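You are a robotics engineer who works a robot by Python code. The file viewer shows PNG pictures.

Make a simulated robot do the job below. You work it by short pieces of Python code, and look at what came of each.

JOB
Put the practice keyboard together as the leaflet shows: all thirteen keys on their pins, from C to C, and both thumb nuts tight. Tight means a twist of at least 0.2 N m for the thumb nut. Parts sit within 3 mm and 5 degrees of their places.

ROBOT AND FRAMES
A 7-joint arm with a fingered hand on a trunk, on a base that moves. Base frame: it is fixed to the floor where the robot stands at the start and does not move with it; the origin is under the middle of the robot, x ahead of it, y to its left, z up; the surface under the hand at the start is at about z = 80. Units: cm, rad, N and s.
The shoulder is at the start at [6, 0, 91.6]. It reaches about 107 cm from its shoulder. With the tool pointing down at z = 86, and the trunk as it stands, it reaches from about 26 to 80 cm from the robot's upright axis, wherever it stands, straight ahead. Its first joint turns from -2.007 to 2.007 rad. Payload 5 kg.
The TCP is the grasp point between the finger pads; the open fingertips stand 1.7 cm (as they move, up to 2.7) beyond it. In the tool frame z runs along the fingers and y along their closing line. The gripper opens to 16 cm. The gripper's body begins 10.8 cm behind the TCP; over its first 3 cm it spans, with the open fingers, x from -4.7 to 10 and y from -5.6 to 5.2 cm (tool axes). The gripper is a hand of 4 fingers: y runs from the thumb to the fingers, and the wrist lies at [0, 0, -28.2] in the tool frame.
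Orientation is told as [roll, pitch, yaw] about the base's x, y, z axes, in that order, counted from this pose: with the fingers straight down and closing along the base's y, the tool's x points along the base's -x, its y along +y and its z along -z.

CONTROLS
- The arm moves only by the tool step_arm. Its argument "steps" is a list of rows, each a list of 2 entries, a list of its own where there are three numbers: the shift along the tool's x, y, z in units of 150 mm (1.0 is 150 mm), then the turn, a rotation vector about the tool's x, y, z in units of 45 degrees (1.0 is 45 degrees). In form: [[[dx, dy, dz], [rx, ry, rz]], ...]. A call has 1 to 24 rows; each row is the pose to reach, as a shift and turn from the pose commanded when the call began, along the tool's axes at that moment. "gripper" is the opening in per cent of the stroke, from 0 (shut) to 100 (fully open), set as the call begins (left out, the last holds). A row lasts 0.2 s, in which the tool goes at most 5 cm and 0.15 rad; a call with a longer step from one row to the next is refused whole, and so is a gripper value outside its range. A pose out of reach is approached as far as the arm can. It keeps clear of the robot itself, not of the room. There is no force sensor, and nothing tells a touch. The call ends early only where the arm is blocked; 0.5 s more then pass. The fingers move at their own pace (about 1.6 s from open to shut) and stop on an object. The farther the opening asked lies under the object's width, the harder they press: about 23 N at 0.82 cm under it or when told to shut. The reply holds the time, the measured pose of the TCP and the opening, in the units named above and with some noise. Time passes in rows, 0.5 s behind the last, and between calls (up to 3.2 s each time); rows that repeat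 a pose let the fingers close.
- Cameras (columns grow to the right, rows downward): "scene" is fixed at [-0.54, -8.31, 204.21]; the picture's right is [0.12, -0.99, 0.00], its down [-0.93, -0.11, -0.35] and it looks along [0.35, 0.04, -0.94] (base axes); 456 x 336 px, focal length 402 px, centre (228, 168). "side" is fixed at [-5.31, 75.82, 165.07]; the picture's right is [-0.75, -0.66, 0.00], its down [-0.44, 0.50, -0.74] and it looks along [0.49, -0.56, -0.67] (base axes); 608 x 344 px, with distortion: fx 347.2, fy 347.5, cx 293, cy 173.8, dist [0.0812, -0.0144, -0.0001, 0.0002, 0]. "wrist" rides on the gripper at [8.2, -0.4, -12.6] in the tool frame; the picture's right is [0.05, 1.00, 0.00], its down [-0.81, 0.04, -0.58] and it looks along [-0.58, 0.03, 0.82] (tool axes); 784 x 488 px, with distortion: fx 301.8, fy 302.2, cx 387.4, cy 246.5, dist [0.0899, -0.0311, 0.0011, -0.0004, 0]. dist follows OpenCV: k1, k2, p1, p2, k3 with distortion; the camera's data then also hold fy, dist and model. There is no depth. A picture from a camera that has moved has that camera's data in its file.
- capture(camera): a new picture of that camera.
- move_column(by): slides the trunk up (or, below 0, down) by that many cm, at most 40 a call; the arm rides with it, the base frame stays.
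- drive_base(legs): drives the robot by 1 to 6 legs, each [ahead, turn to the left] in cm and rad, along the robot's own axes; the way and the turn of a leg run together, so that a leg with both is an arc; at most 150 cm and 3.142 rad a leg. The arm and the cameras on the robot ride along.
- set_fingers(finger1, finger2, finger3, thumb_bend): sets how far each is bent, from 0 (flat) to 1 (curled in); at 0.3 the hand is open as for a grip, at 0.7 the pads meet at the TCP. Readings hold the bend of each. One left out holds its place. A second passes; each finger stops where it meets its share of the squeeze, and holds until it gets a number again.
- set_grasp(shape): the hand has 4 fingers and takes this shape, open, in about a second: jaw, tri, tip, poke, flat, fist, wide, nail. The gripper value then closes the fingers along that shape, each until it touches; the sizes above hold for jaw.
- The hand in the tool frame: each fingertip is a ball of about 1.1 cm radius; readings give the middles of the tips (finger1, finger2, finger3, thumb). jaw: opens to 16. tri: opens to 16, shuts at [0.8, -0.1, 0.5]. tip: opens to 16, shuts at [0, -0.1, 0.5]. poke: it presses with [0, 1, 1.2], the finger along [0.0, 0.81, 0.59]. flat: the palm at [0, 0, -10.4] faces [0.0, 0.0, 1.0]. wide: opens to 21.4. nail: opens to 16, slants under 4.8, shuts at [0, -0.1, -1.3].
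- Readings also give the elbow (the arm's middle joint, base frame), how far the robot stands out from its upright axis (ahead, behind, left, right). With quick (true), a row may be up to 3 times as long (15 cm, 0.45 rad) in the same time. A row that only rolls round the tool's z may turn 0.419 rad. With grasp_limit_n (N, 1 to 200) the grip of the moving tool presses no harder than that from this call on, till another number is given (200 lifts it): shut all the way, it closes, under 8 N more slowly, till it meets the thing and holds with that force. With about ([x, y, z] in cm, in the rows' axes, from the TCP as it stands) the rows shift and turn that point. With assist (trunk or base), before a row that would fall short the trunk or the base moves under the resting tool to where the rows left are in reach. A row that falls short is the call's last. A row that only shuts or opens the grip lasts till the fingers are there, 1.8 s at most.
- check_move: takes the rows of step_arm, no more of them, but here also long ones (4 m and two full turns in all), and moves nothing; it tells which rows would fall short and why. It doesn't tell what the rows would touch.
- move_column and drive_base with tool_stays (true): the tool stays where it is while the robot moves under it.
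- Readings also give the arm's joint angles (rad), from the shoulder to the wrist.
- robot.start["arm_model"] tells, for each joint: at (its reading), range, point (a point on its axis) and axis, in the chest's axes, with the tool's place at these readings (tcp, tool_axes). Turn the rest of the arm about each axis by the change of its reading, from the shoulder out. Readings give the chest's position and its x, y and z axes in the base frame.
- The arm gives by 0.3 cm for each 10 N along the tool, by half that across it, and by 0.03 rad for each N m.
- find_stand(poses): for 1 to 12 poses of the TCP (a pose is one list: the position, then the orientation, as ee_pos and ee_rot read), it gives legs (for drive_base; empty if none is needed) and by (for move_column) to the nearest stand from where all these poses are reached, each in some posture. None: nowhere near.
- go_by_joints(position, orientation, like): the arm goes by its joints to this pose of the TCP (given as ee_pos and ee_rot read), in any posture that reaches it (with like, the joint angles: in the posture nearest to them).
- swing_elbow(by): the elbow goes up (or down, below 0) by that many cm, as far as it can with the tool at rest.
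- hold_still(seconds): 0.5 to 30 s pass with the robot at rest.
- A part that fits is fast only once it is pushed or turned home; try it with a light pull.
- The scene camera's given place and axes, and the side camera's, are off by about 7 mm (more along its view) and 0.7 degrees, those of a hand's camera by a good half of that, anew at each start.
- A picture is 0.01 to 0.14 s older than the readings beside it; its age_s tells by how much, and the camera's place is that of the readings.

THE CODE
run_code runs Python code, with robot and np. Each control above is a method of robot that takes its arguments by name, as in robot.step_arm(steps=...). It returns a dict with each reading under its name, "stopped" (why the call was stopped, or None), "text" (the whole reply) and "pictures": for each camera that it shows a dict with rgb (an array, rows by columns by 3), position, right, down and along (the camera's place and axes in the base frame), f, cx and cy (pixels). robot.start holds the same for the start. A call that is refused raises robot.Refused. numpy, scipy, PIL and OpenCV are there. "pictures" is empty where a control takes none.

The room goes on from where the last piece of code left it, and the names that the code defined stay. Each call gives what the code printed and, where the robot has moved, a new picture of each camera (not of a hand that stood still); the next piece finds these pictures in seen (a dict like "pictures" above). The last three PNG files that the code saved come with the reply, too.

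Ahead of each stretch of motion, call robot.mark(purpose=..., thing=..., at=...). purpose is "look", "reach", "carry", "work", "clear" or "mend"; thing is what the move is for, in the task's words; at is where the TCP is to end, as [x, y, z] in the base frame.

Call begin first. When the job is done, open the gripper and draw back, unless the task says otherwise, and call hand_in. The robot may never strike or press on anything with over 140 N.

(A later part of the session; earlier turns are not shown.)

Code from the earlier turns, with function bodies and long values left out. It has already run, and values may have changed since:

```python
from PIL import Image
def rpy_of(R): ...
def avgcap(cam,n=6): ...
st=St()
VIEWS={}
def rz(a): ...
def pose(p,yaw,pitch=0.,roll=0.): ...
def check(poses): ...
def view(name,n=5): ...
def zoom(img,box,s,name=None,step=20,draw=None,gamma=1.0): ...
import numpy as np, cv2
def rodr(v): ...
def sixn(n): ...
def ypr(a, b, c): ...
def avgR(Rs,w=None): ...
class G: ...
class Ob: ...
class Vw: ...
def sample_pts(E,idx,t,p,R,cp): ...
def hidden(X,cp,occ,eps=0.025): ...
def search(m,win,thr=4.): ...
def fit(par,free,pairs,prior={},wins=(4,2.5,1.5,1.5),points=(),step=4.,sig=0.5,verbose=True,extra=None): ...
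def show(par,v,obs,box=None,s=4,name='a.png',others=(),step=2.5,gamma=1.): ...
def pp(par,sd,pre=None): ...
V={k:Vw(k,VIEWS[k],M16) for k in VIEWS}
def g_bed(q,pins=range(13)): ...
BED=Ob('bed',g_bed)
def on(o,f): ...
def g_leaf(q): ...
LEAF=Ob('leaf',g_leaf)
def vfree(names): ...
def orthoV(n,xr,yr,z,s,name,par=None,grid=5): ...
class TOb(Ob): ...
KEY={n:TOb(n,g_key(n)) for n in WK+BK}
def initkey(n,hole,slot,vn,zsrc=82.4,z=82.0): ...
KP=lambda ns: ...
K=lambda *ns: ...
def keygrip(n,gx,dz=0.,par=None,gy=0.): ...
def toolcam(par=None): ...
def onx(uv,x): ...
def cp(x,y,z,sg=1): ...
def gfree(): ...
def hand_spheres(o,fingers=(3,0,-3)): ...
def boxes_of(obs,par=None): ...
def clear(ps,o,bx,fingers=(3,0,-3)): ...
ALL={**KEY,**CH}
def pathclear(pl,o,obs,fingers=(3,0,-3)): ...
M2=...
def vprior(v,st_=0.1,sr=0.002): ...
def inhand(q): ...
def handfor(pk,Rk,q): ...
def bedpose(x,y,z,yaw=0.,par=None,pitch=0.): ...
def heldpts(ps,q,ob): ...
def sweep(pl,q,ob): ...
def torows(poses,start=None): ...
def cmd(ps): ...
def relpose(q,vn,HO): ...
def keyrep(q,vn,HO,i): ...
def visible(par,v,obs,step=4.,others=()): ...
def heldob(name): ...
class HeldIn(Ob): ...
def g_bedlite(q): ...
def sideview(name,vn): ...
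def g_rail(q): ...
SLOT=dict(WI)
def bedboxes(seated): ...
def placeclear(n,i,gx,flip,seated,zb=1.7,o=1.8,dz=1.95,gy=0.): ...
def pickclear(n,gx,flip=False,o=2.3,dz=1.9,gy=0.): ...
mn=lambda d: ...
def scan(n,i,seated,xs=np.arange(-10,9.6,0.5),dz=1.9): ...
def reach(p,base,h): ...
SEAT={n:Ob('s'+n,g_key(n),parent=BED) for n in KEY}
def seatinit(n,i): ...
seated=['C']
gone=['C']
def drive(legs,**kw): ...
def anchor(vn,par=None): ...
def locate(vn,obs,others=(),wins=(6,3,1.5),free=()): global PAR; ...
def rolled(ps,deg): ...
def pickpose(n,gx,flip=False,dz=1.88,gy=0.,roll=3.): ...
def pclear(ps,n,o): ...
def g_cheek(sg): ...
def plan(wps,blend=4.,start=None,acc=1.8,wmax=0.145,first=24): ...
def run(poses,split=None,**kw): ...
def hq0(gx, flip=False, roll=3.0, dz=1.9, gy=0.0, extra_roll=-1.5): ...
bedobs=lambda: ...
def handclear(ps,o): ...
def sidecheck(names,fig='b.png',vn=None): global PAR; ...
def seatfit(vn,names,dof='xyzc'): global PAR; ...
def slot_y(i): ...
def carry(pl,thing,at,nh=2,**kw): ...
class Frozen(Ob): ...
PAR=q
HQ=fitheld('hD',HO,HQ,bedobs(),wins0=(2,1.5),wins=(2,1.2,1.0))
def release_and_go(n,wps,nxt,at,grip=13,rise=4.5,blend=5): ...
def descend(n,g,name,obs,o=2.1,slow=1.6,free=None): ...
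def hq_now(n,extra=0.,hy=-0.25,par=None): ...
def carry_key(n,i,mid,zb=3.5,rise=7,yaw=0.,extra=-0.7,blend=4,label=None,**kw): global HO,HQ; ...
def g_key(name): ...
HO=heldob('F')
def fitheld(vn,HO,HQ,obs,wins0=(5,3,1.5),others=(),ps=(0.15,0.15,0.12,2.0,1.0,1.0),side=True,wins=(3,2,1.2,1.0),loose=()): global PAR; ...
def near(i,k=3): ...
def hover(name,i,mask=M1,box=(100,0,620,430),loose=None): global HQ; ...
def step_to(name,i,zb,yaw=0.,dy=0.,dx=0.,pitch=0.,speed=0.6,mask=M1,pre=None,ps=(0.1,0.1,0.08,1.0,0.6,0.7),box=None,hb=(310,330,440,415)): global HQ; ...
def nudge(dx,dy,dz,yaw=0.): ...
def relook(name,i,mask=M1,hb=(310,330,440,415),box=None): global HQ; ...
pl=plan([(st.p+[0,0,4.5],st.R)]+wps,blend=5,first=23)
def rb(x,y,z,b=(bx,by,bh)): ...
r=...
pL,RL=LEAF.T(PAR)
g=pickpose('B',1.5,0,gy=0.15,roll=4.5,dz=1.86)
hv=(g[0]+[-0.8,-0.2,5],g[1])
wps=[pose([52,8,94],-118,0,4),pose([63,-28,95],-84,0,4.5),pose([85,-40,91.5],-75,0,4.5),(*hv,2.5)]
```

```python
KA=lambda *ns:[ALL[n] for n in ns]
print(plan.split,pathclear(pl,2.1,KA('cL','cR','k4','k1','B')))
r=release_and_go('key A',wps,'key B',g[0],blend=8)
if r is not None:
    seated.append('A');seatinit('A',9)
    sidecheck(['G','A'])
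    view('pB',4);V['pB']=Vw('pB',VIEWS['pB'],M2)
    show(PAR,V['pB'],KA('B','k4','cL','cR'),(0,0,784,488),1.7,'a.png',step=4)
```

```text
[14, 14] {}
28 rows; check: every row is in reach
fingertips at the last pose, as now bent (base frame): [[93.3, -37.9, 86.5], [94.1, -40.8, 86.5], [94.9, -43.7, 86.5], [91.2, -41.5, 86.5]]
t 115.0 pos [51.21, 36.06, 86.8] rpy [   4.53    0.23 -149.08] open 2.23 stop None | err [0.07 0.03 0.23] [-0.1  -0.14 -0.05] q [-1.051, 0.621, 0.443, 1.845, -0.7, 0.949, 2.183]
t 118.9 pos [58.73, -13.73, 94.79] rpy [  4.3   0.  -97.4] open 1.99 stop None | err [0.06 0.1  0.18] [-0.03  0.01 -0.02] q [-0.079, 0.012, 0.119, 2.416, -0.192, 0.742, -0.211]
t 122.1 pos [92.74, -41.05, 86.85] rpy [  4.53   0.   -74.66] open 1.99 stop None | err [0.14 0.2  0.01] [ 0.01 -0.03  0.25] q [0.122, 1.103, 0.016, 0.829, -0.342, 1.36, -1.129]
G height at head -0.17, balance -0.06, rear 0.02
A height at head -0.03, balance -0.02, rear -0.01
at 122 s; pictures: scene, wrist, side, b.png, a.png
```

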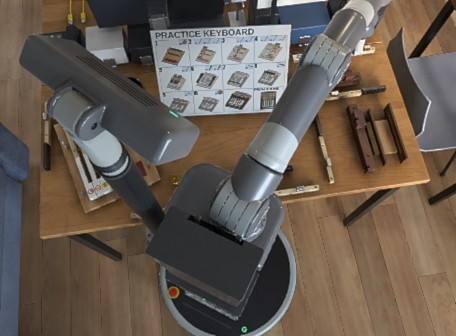

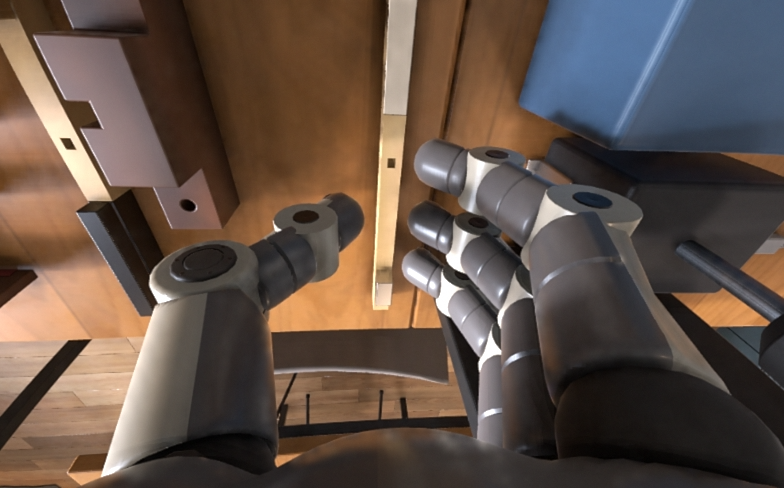

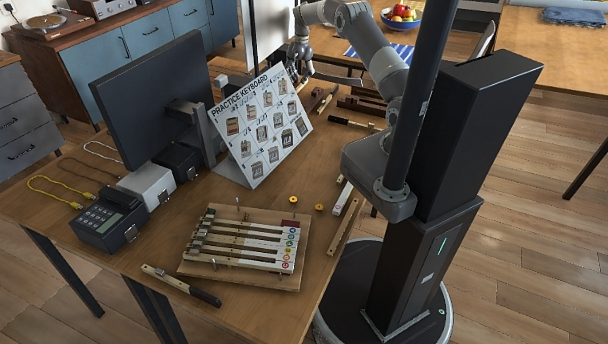

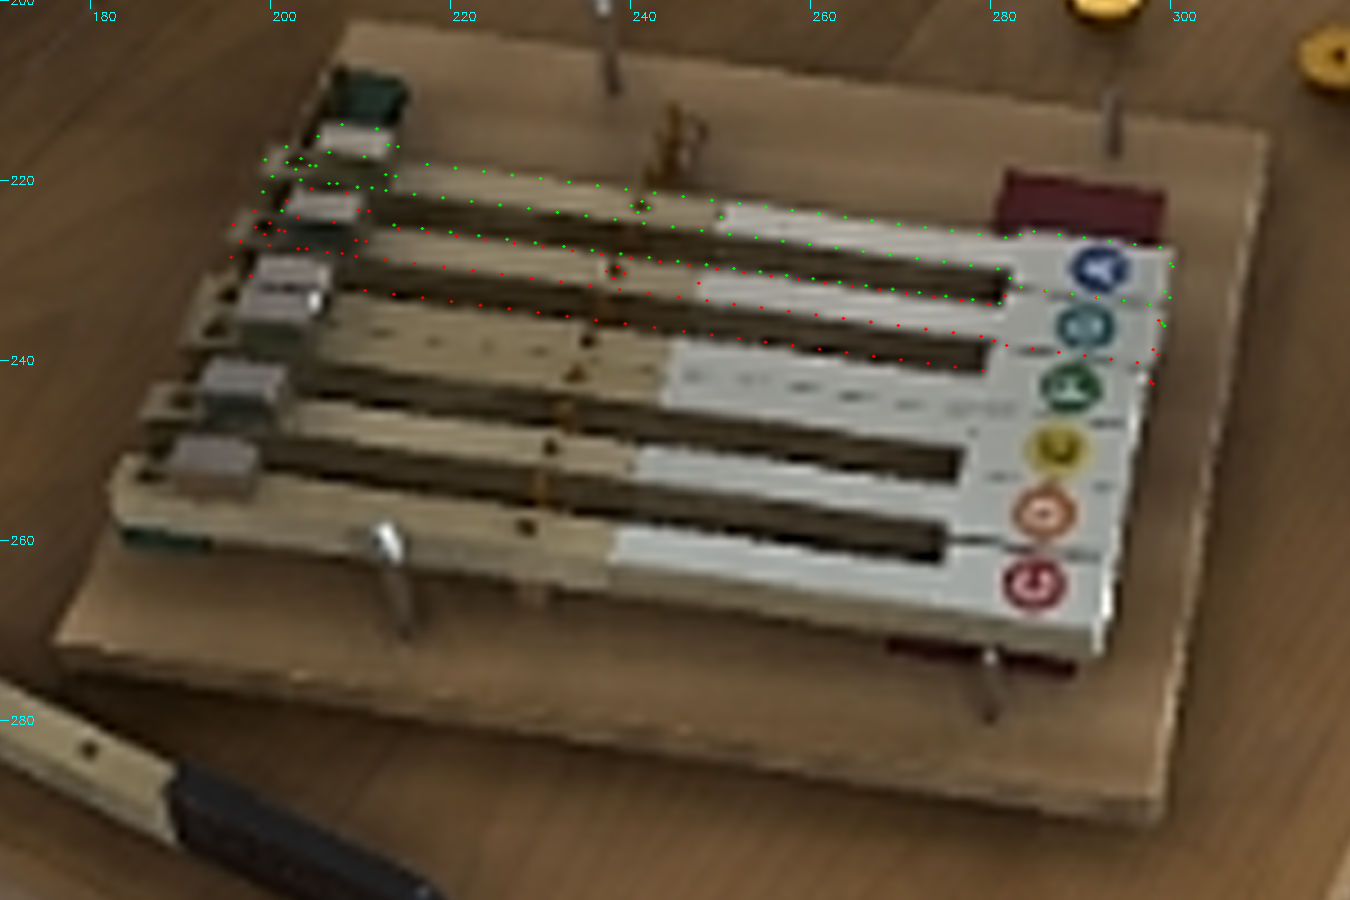

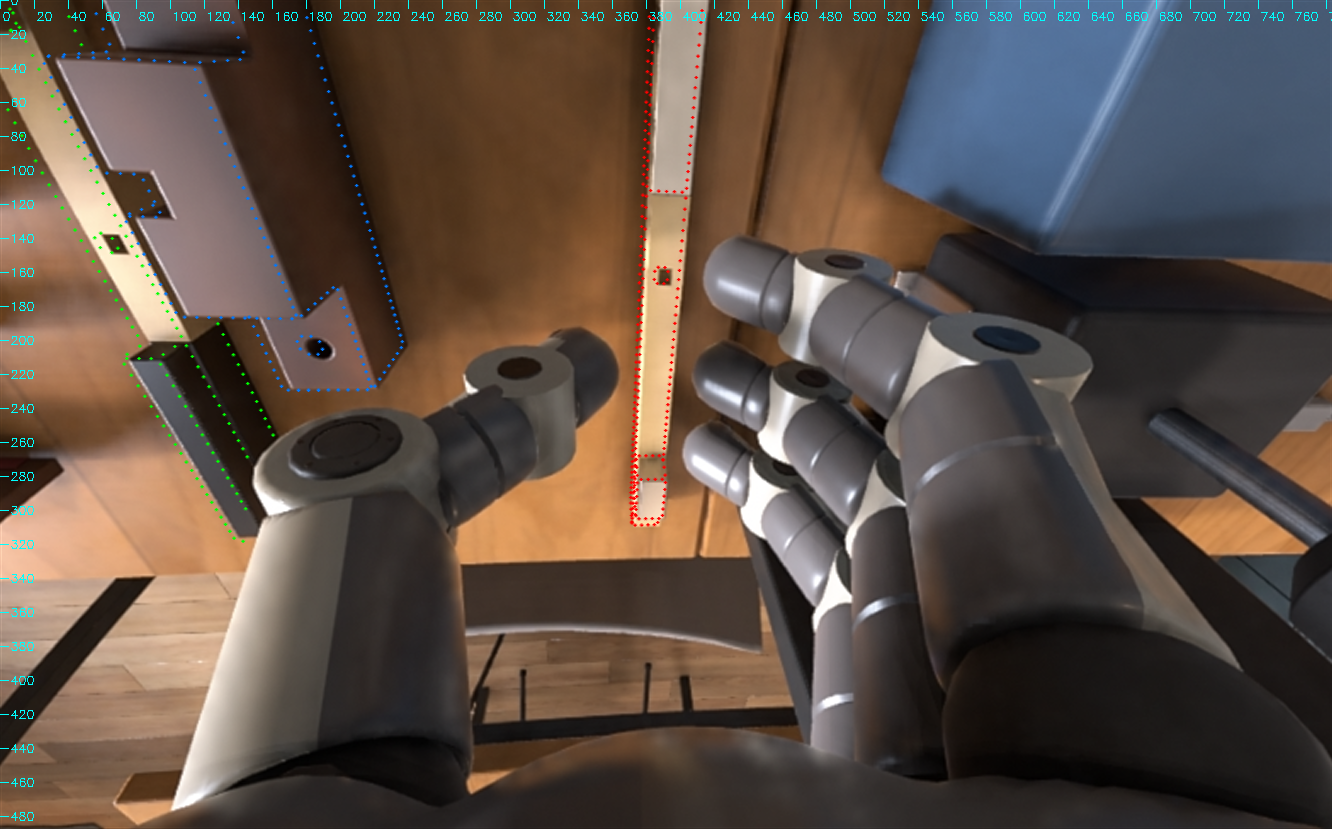

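```python
obs=KA('B','k4','cL')
locate('pB',obs,free=['B'])
Image.fromarray(zoom(avgcap('side',4)['rgb'],(225,0,365,110),9,None)).save('a.png')
Image.fromarray(zoom(avgcap('scene',4)['rgb'],(270,0,420,100),9,None)).save('b.png')
```

```text
pB/B n=234 med 0.21 in0.5 0.81;  pB/k4 n=125 med 0.14 in0.5 0.93;  pB/cL n=149 med 0.23 in0.5 0.77;
moved {'B.x': 0.03, 'B.y': -0.01, 'B.c': -0.03}
pB~x=-0.131(0.012) pB~y=0.026(0.013) pB~z=0.098(0.020) pB~a=0.151(0.065) pB~b=0.130(0.041) pB~c=0.051(0.056)
anchor shift [0.014 0.236 0.152] rot [0.18 0.12 0.3 ]
at 122 s; pictures: a.png, b.png
```

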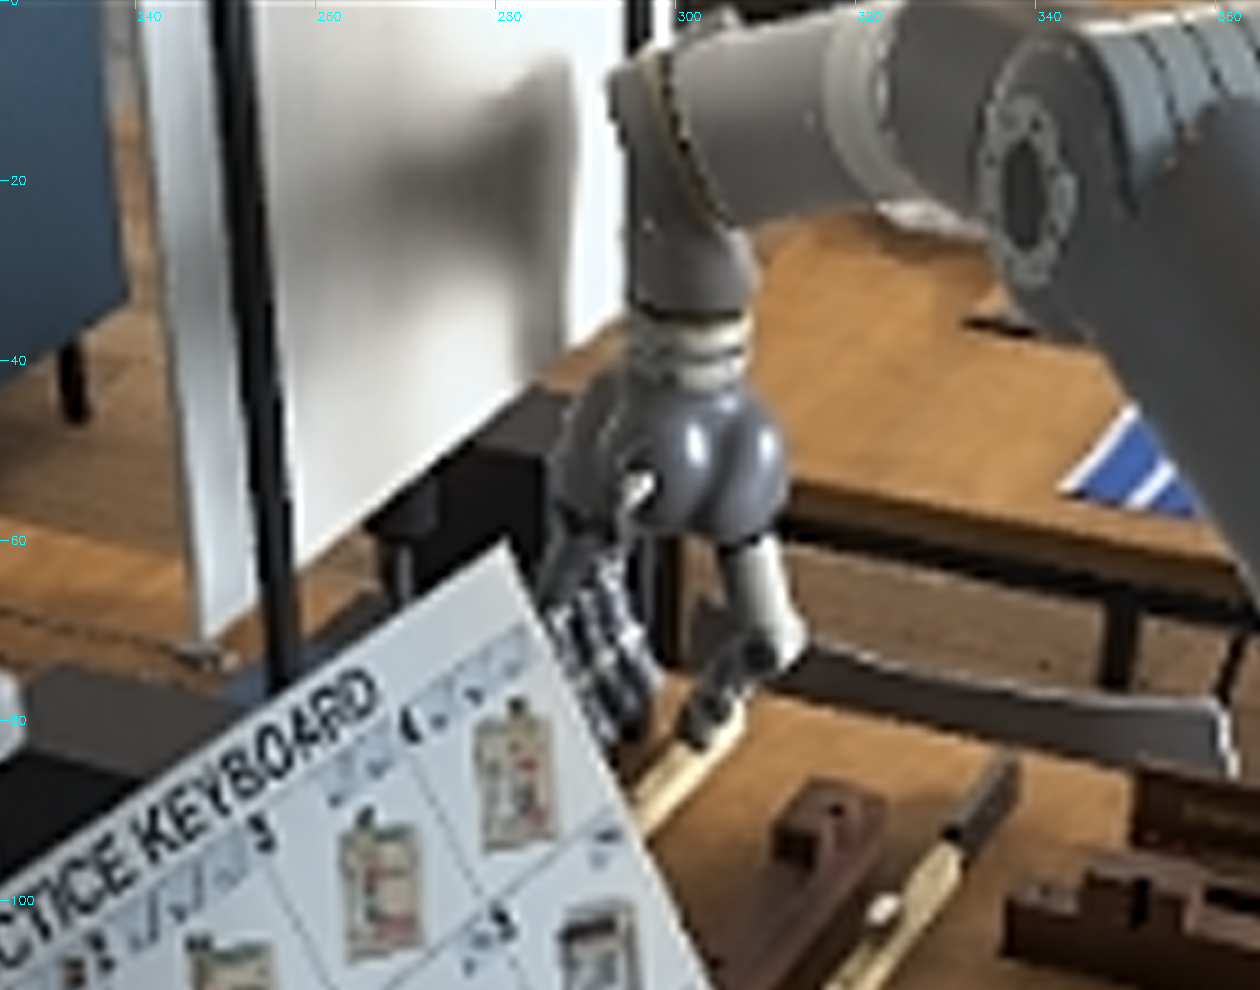

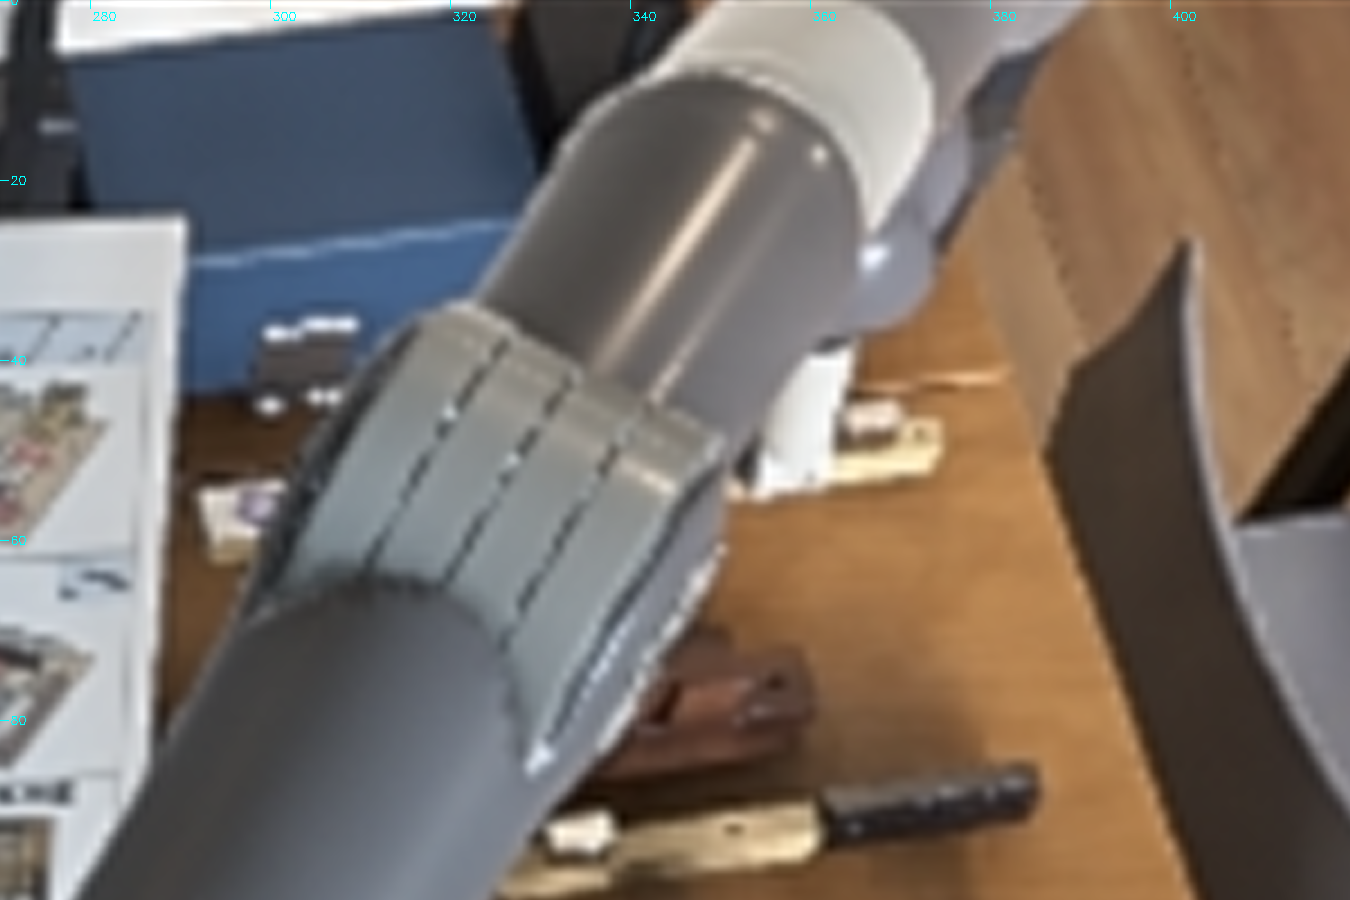

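```python
g=pickpose('B',1.5,0,gy=0.12,roll=4.0,dz=1.82)
descend('B',g,'gB',obs)
show(PAR,V['gB'],obs,(0,0,784,488),1.7,'a.png',step=4)
```

```text
clear {}
4 rows; check: every row is in reach
fingertips at the last pose, as now bent (base frame): [[94.8, -37.8, 81.1], [95.6, -40.7, 81.2], [96.4, -43.6, 81.1], [91.3, -41.9, 80.9]]
t 123.3 pos [93.45, -41.3, 82.01] rpy [  4.07  -0.46 -75.11] open 2.03 stop None | err [ 0.05 -0.24  0.31] [-0.43 -0.18 -0.18] q [0.112, 1.201, 0.01, 0.768, -0.337, 1.314, -1.093]
  gB/B n=269 med 0.32 in0.5 0.71;  gB/k4 n=85 med 0.22 in0.5 0.75;  gB/cL n=101 med 0.81 in0.5 0.36;
moved {'B.x': -0.0, 'B.y': -0.04, 'B.c': -0.03}
gB~x=-0.015(0.021) gB~y=-0.017(0.029) gB~z=-0.057(0.026) gB~a=-0.089(0.069) gB~b=0.076(0.072) gB~c=-0.044(0.074)
anchor shift [ 0.012 -0.181  0.313] rot [-0.55 -0.05 -0.29]
TCP in part frame [1.64 0.09 2.03] rpy [  3.91  -0.55 -75.22]
at 123 s; pictures: scene, wrist, side, a.png
```

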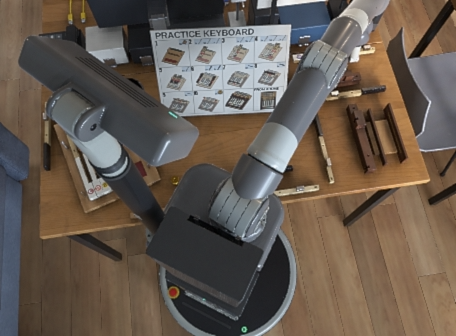

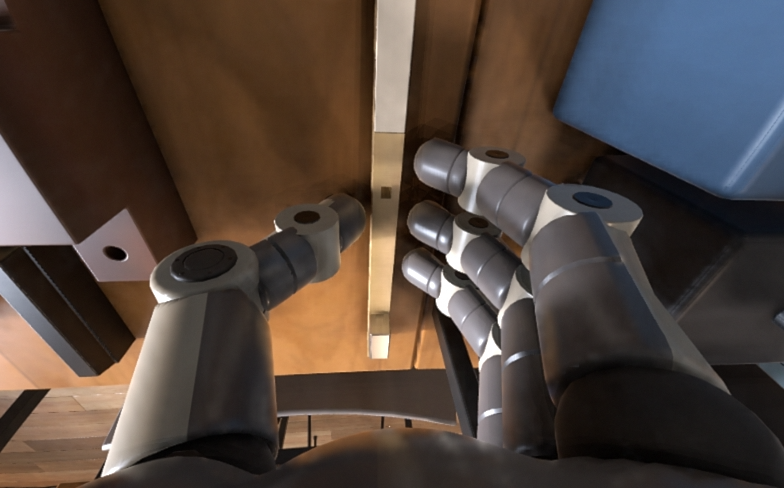

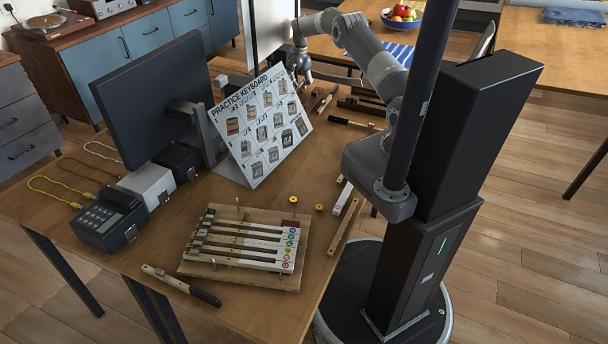

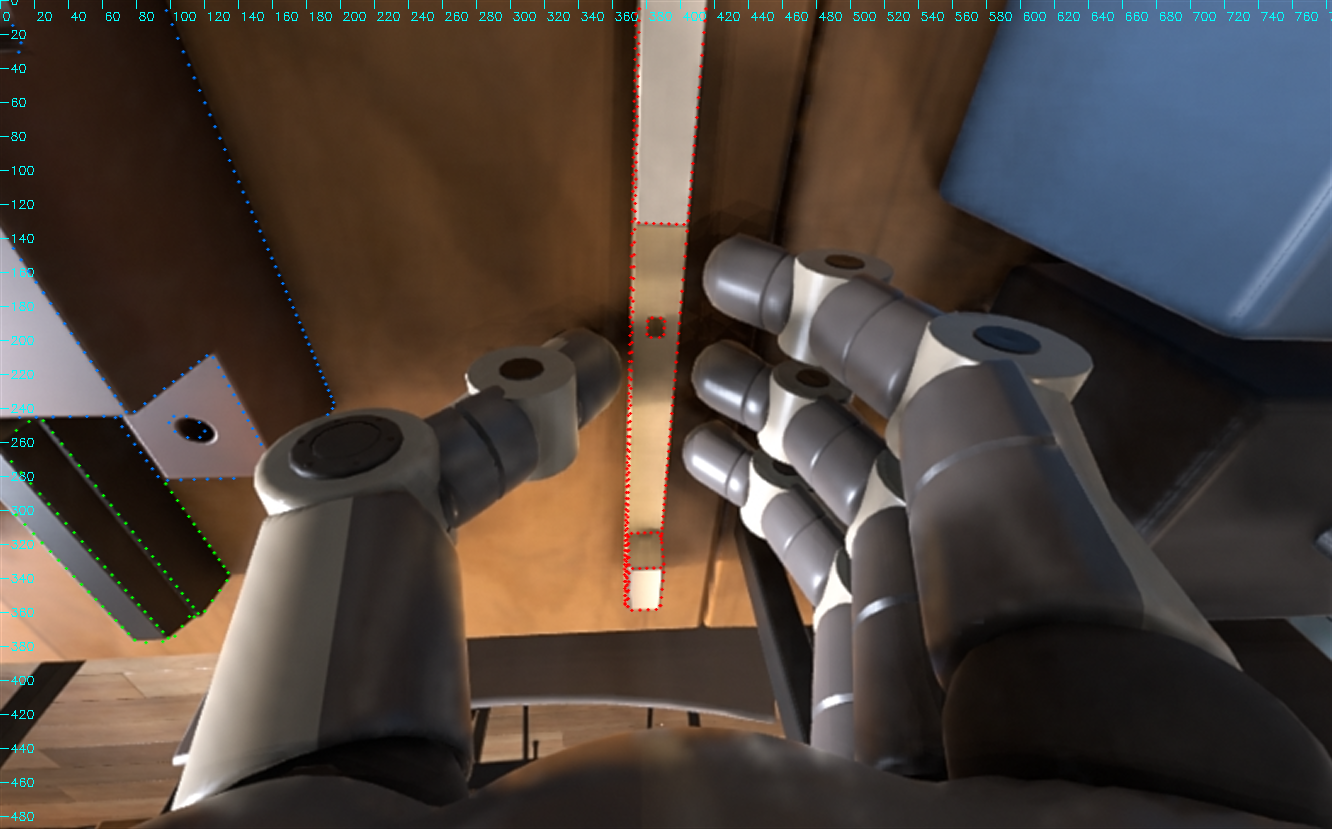

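```python
def platec(pl,q,ob):
    bx,by,bh=st.last['robot x, y, heading'];dz=st.last['chest position'][2]-111.4;best=99
    for ps in pl:
        X=heldpts(ps,q,ob);X=np.vstack([X,(X+X[::-1])/2,ps[0]+ps[1]@np.array([10,0,-12.6]),ps[0]+np.array([[5,7,-5],[-5,7,-5],[0,-8,-5],[5,6,-12],[-5,6,-12],[5,5,1.7],[-5,5,1.7]])@ps[1].T])
        L=(X-[bx,by,dz])@rz(bh);d=np.linalg.norm(np.maximum(np.maximum([-15,-12,93.5]-L,L-[17,18,101.6]),0),axis=1);best=min(best,d.min())
    print('to trunk plate %.1f'%best)
def heldclear(pl,q,ob,obs):
    bx=boxes_of(obs);out={}
    for k,ps in enumerate(pl):
        X=heldpts(ps,q,ob);X=np.vstack([X,(X+X[::-1])/2])
        for n,p,R,B in bx:
            L=(X-p)@R;d=np.linalg.norm(np.maximum(np.maximum(B[None,:,:3]-L[:,None],L[:,None]-B[None,:,3:]),0),axis=2).min()
            if d<2.5 and (n not in out or d<out[n][0]): out[n]=(round(float(d),2),k)
    print('held part to others',out)
HO=heldob('B');HQ=hq_now('B',-0.6);SLOT['B']=11
hv=handfor(*bedpose(0,slot_y(11),3.5,0),HQ);print(hv[0],np.degrees(rpy_of(hv[1])))
mid=[pose([89.5,-43.5,90],-74,0,4.5),pose([71,-45,93],-68,0,4.5),pose([57,-27,93],-68,0,4.5),pose([53,10,93],-50,0,4.5)]
wps=[(st.p+[0,0,4],st.R)]+mid+[(hv[0]+[0,0,3.5],hv[1]),(*hv,2.0)]
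pl=plan(wps,blend=7,first=22);print(plan.split);r=check(pl);sweep(pl,HQ,HO);platec(pl,HQ,HO);heldclear(pl,HQ,HO,KA('cL','cR','k4','k1','k2')+[BED]+[SEAT[n] for n in seated]);print(pathclear(pl,1,KA('cL','cR','k4')+[BED]))
```

```text
expected in hand [-1.66 -0.25 -1.93] [-4.5  0.6  0.2]
[52.62398211 33.98079048 88.42880556] [ 4.5084415  -0.54567531 31.17150093]
[17, 17]
34 rows; check: every row is in reach
fingertips at the last pose, as now bent (base frame): [[48.9, 34.1, 87.7], [51.4, 35.7, 87.9], [54.0, 37.2, 87.8], [53.7, 31.9, 87.7]]
held part/hand to leaflet 2.2, to shoulder axis 23.8
to trunk plate 4.9
held part to others {'sA': (1.74, 33)}
{}
at 123 s; pictures: scene, wrist, side
```

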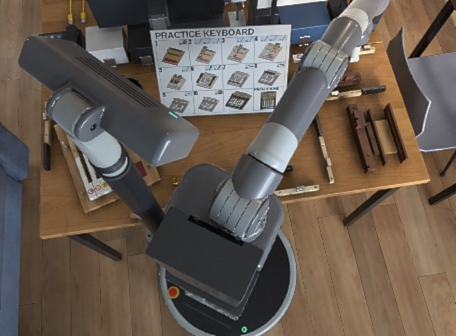

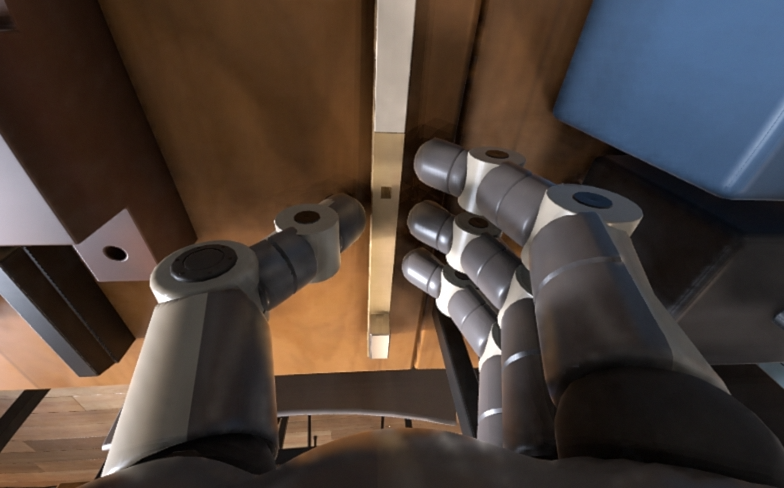

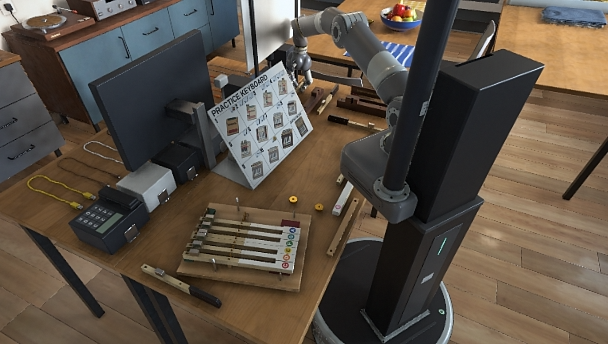

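```python
carry(pl,'key B',hv[0]-[0,0,2]);gone.append('B');hover('hB',11,box=(150,0,700,430))
```

```text
t 128.2 pos [54.92, -8.79, 92.65] rpy [  4.87   0.06 -59.13] open 0.95 stop None | err [-0.1  -0.09 -0.35] [ 0.24 -0.29 -0.03] q [0.077, -0.037, 0.367, 2.543, -0.052, 0.656, -0.859]
t 132.6 pos [52.55, 33.81, 88.44] rpy [ 4.76 -0.86 31.23] open 0.9 stop None | err [-0.07 -0.17  0.01] [ 0.37 -0.14  0.06] q [-0.632, 0.632, 0.805, 1.953, -0.789, 0.873, -0.949]
H.x=-1.686(0.013) H.y=-0.242(0.021) H.z=-1.933(0.023) H.a=-4.757(0.643) H.b=0.703(0.122) H.c=-0.674(0.065) hB~x=0.098(0.006) hB~y=-0.003(0.005) hB~z=-0.074(0.005) hB~a=-0.065(0.022) hB~b=0.021(0.034) hB~c=0.026(0.024)
H:0.21 bed:0.23 sC:0.29 sE:0.21 sD:0.16 sF:0.27 sG:0.10 sA:0.16 k5:0.23 H:0.14
  G x 0.01 | y: front 0.01, -12.5 0.01, hole 0.03, slot 0.05
  A x -0.02 | y: front -0.04, -12.5 -0.03, hole -0.01, slot 0.02
hole [-0.066 -0.154  3.46 ] slot [-0.068 -0.326  3.459] head [-0.065  0.103  3.46 ] rpy [-0.09  0.   -0.84]
anchor shift [ 0.045 -0.169 -0.026] rot [ 0.23 -0.1   0.03]
at 133 s; pictures: scene, wrist, side, a.png
```

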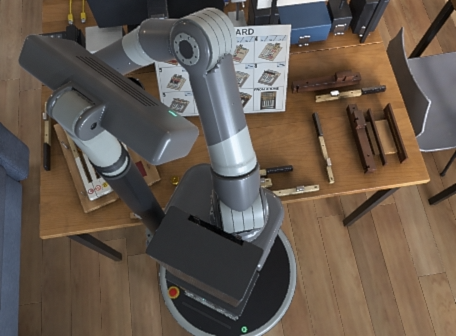

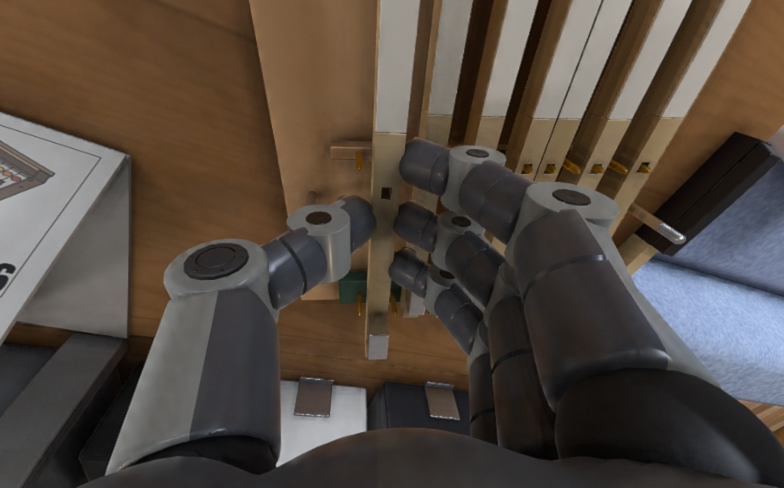

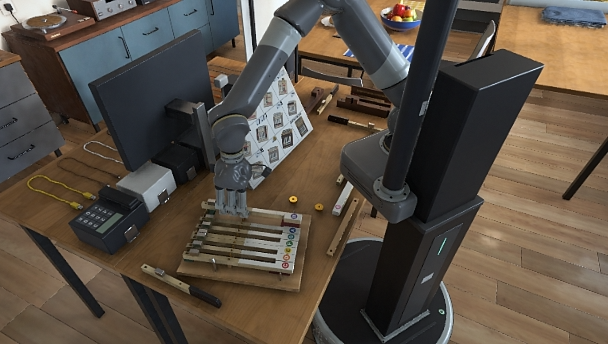

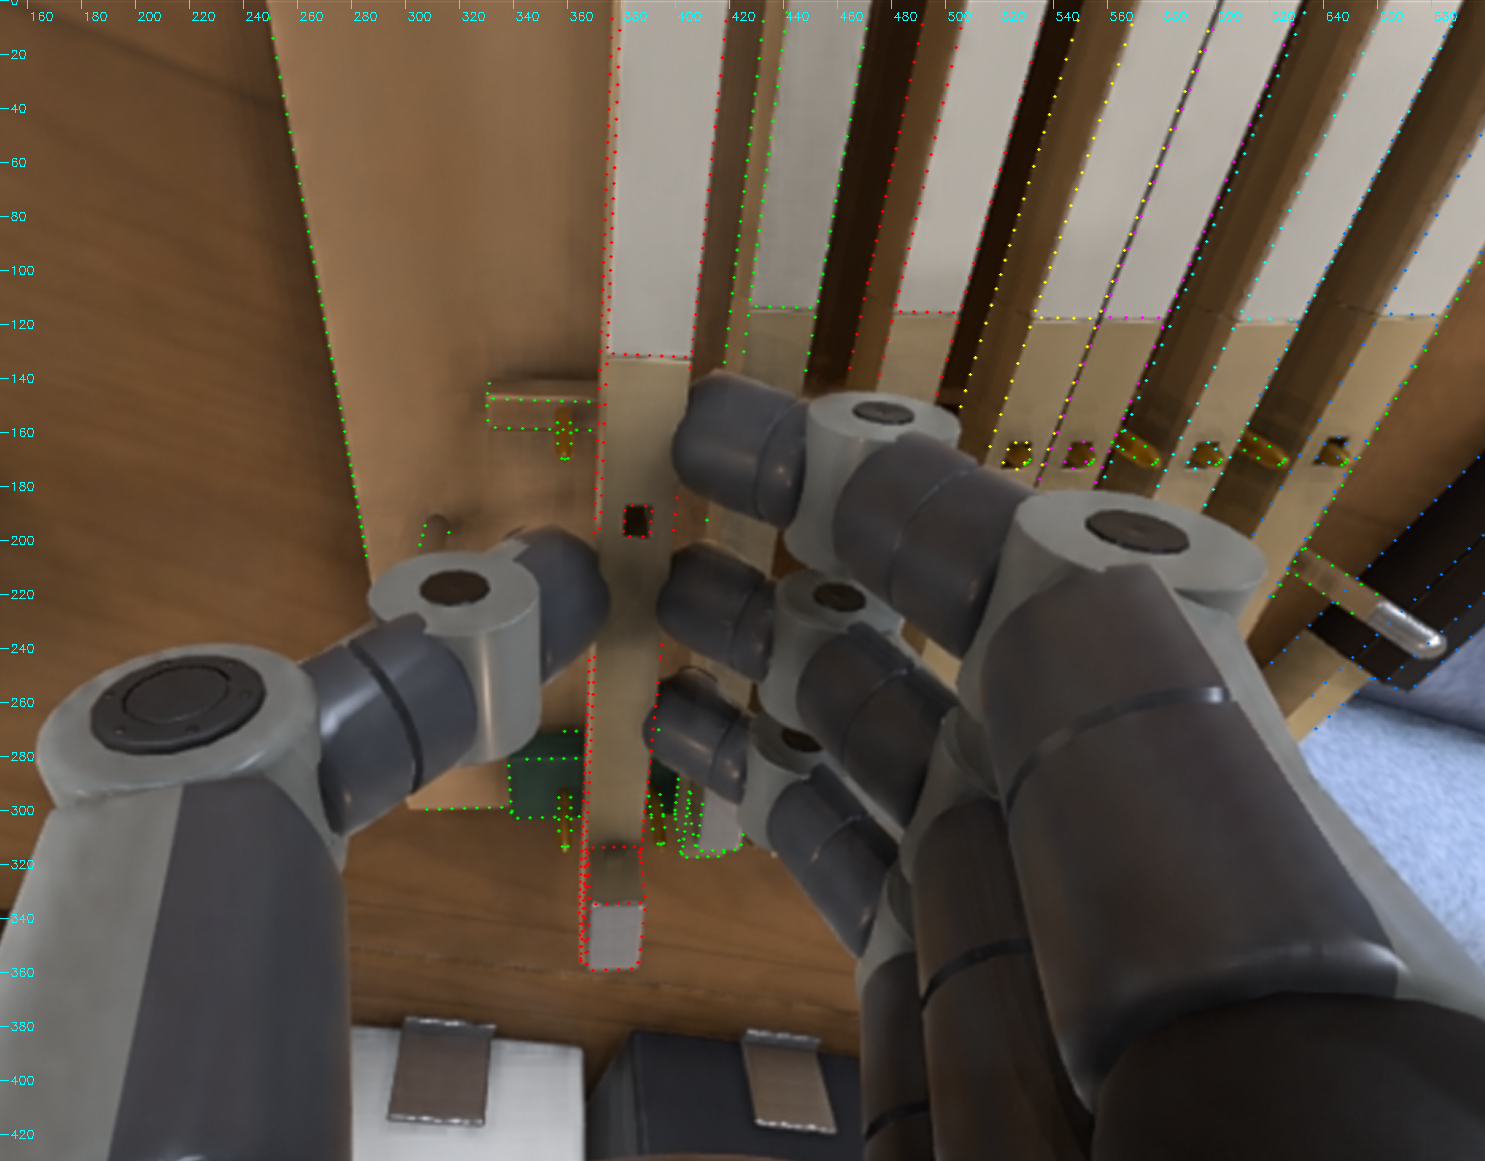

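```python
step_to('sB1',11,2.55,yaw=0.12,dx=0.02,speed=0.7,hb=(320,250,450,335))
```

```text
hand clearance {'pins': (0.94, 'T'), 'stud': (0.96, 'T')}
t 133.4 pos [52.65, 33.99, 87.5] rpy [ 4.53 -0.63 31.91] open 0.9 stop None | err [ 0.   -0.02  0.01] [-0.26 -0.01 -0.25] q [-0.648, 0.653, 0.791, 1.948, -0.803, 0.862, -0.948]
H.x=-1.668(0.013) H.y=-0.240(0.018) H.z=-1.973(0.023) H.a=-4.780(0.531) H.b=0.535(0.120) H.c=-0.664(0.059) sB1~x=-0.009(0.005) sB1~y=-0.049(0.005) sB1~z=-0.047(0.004) sB1~a=0.027(0.020) sB1~b=0.091(0.029) sB1~c=0.011(0.021)
H:0.16 bed:0.20 sC:0.10 sE:0.25 sD:0.18 sF:0.27 sG:0.10 sA:0.19 k5:0.28 H:0.21
  A x -0.02 | y: front -0.03, -12.5 -0.03, hole -0.01, slot 0.01
hole [-0.048  0.016  2.513] slot [-0.048  0.004  2.509] head [-0.048  0.033  2.521] rpy [-0.15  0.02 -0.06]
anchor shift [-0.073 -0.033 -0.003] rot [-0.21  0.1  -0.17]
at 133 s; pictures: scene, wrist, side, a.png
```

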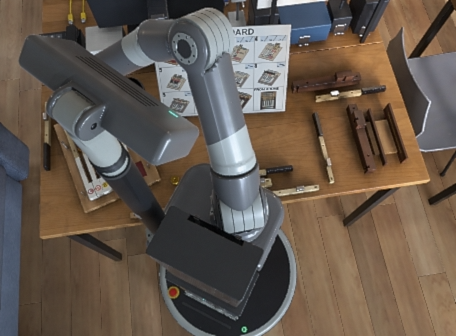

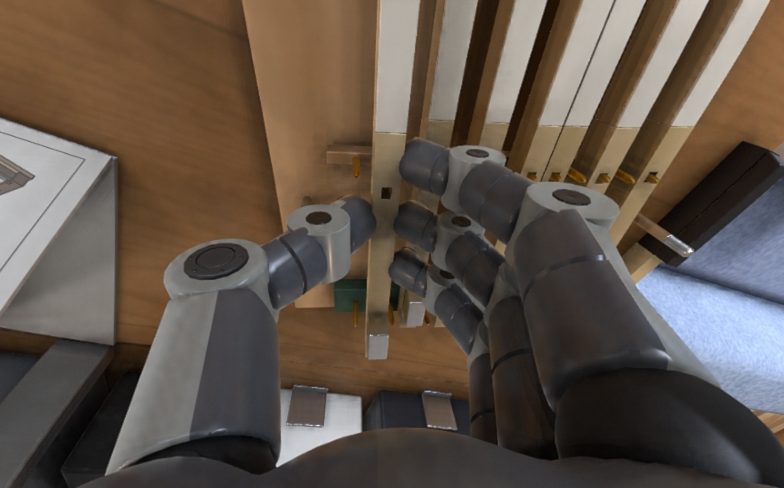

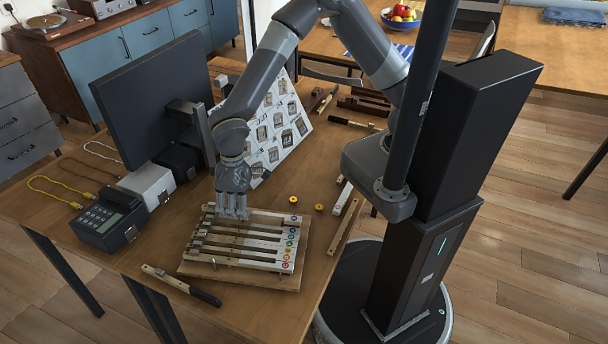

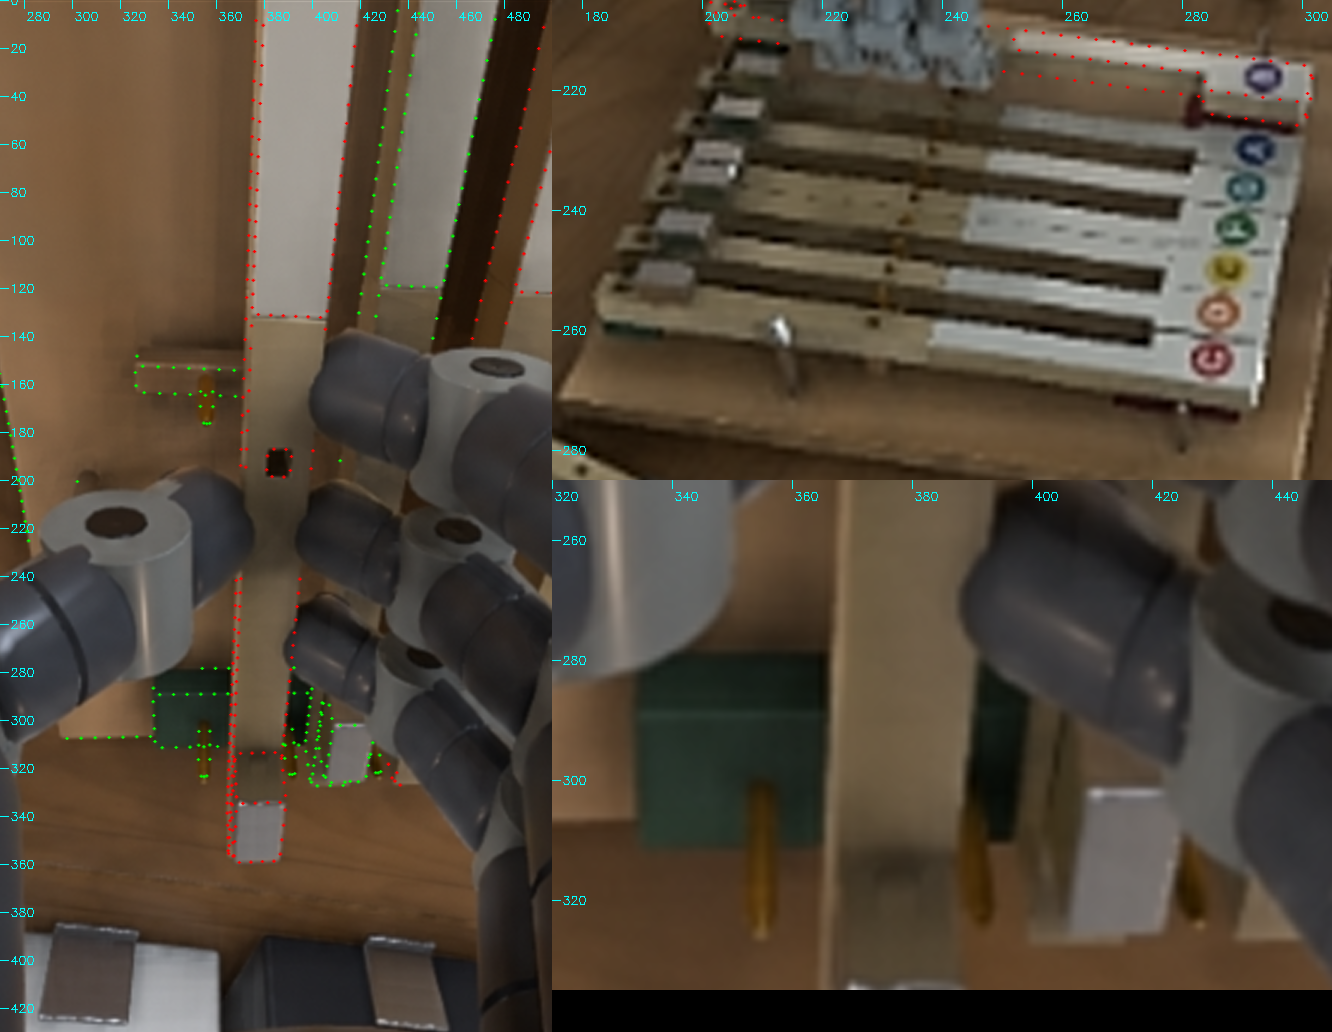

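```python
robot.mark(purpose='carry',thing='key B',at=list(map(float,st.p-[0,0,0.9])))
step_to('sB2',11,1.6,yaw=0.12,dx=0.0,dy=-0.01,speed=0.5,pre=2.42,hb=(320,250,450,335))
```

```text
hand clearance {'pins': (0.37, '1'), 'stud': (0.52, 'T'), 'A': (0.31, '1')}
t 134.0 pos [52.65, 34.08, 86.69] rpy [ 4.64 -0.69 32.54] open 0.9 stop None | err [0.02 0.1  0.11] [-0.06 -0.15  0.38] q [-0.656, 0.668, 0.78, 1.948, -0.815, 0.846, -0.941]
H.x=-1.668(0.012) H.y=-0.235(0.016) H.z=-1.968(0.022) H.a=-4.735(0.477) H.b=0.378(0.117) H.c=-0.975(0.055) sB2~x=-0.089(0.005) sB2~y=-0.004(0.004) sB2~z=0.067(0.004) sB2~a=-0.043(0.019) sB2~b=0.073(0.025) sB2~c=-0.002(0.020)
H:0.15 bed:0.19 sC:0.11 sE:0.25 sD:0.20 sF:0.29 sG:0.13 sA:0.17 k5:0.32 H:0.14
  A x -0.02 | y: front -0.03, -12.5 -0.02, hole -0.01, slot 0.01
hole [0.029 0.015 1.753] slot [0.029 0.041 1.787] head [ 0.029 -0.023  1.701] rpy [-0.09 -0.17  0.12]
anchor shift [0.005 0.044 0.148] rot [-0.1  -0.11  0.33]
at 134 s; pictures: scene, wrist, side, a.png
```

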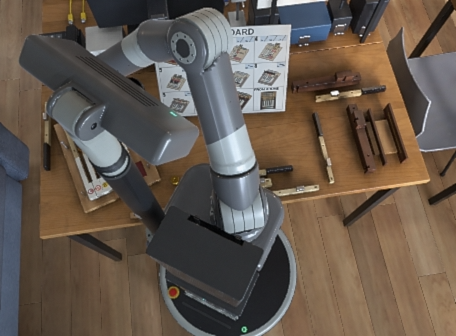

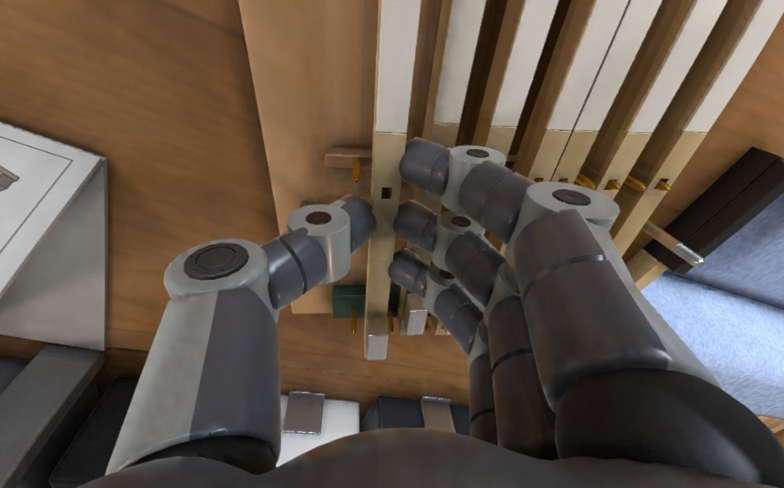

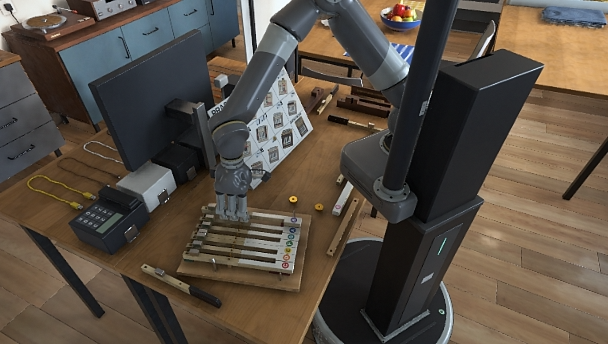

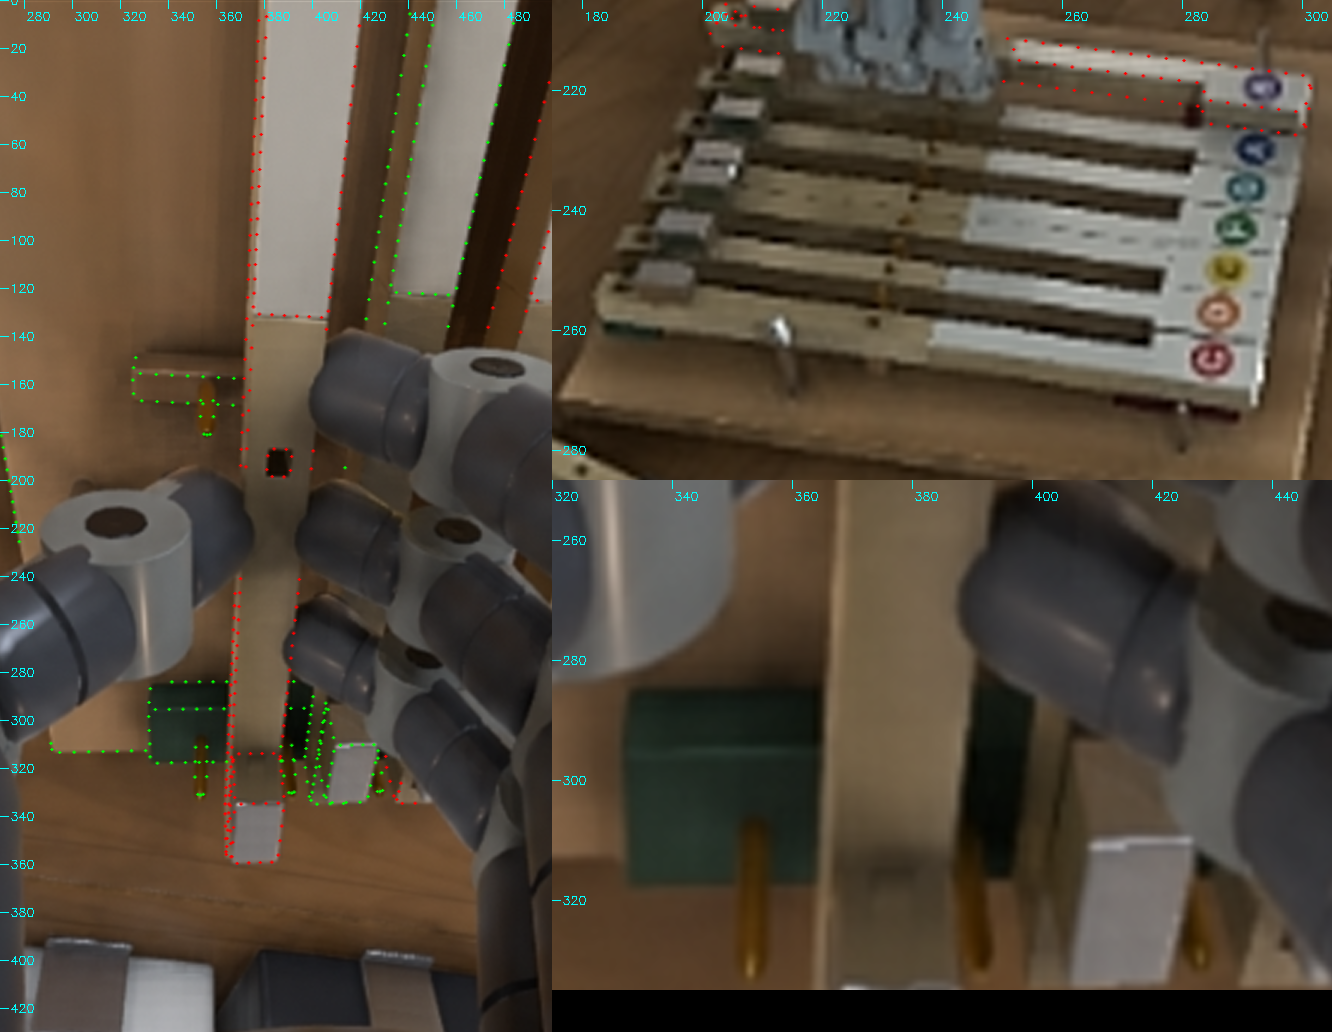

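```python
pC,RC=KEY['C2'].T(PAR)
for n in('k2','k3','rail','C2'):
    p,R=ALL[n].T(PAR);B=ALL[n].geo(PAR)[1]
    for b in B:
        c=np.array([[b[0],b[1],b[2]],[b[3],b[4],b[5]]])@R.T+p;L=(c-pC)@RC;print(n,np.round(L.min(0),2),np.round(L.max(0),2))
bh=st.last['robot x, y, heading'][2];hd=np.array([np.cos(bh),np.sin(bh),0])
for d in(20,22,24):
  for gx in(-8.5,-6):
    g=pickpose('C2',gx,0,gy=0.2,roll=3.,dz=1.86)
    r=robot.check_move(steps=torows([(st.p+[0,0,5],st.R),(g[0]+d*hd+[0,0,7],g[1]),(g[0]+d*hd,g[1])]));print(d,gx,g[0],r['text'][:150])
```

```text
k2 [-4.32  2.89  0.  ] [11.71  3.92  1.76]
k2 [11.69  2.64  0.  ] [20.8   3.78  1.76]
k2 [11.78  2.77  1.76] [20.5   3.66  2.88]
k2 [0.77 2.85 1.76] [3.16 4.02 3.32]
k3 [11.51 -5.09  0.  ] [27.54 -3.89  1.76]
k3 [ 2.43 -5.04  0.  ] [11.52 -3.8   1.76]
k3 [ 2.73 -4.91  1.76] [11.43 -3.93  2.88]
k3 [20.07 -5.09  1.76] [22.45 -3.9   3.32]
rail [-32.95  -5.26   0.  ] [-8.3  -3.57  1.04]
C2 [-2.74 -1.64  0.  ] [12.77  0.66  1.76]
C2 [-17.5   -1.64   0.  ] [-2.74  0.66  1.76]
C2 [ 8.3  -0.6   1.76] [10.68  0.6   3.32]
20 -8.5 [35.8989341   2.61499376 81.83967482] every row is in reach
fingertips at the last pose, as now bent (base frame): [[55.2, -0.8, 81.0], [56.0, -3.7, 81.0], [56.6, -6.6, 81.0], [53.0, -4.5,
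20 -6 [36.56060164  0.20414411 81.83967482] every row is in reach
fingertips at the last pose, as now bent (base frame): [[55.8, -3.2, 81.0], [56.6, -6.1, 81.0], [57.3, -9.0, 81.0], [53.6, -6.9,
22 -8.5 [35.8989341   2.61499376 81.83967482] every row is in reach
fingertips at the last pose, as now bent (base frame): [[57.0, -1.5, 81.0], [57.8, -4.4, 81.0], [58.5, -7.3, 81.0], [54.8, -5.2,
22 -6 [36.56060164  0.20414411 81.83967482] every row is in reach
fingertips at the last pose, as now bent (base frame): [[57.7, -3.9, 81.0], [58.5, -6.8, 81.0], [59.2, -9.7, 81.0], [55.5, -7.6,
24 -8.5 [35.8989341   2.61499376 81.83967482] every row is in reach
fingertips at the last pose, as now bent (base frame): [[58.9, -2.2, 81.0], [59.7, -5.1, 81.0], [60.4, -8.0, 81.0], [56.7, -5.9,
24 -6 [36.56060164  0.20414411 81.83967482] every row is in reach
fingertips at the last pose, as now bent (base frame): [[59.6, -4.6, 81.0], [60.4, -7.5, 81.0], [61.1, -10.4, 81.0], [57.4, -8.3
at 134 s; pictures: scene, wrist, side
```

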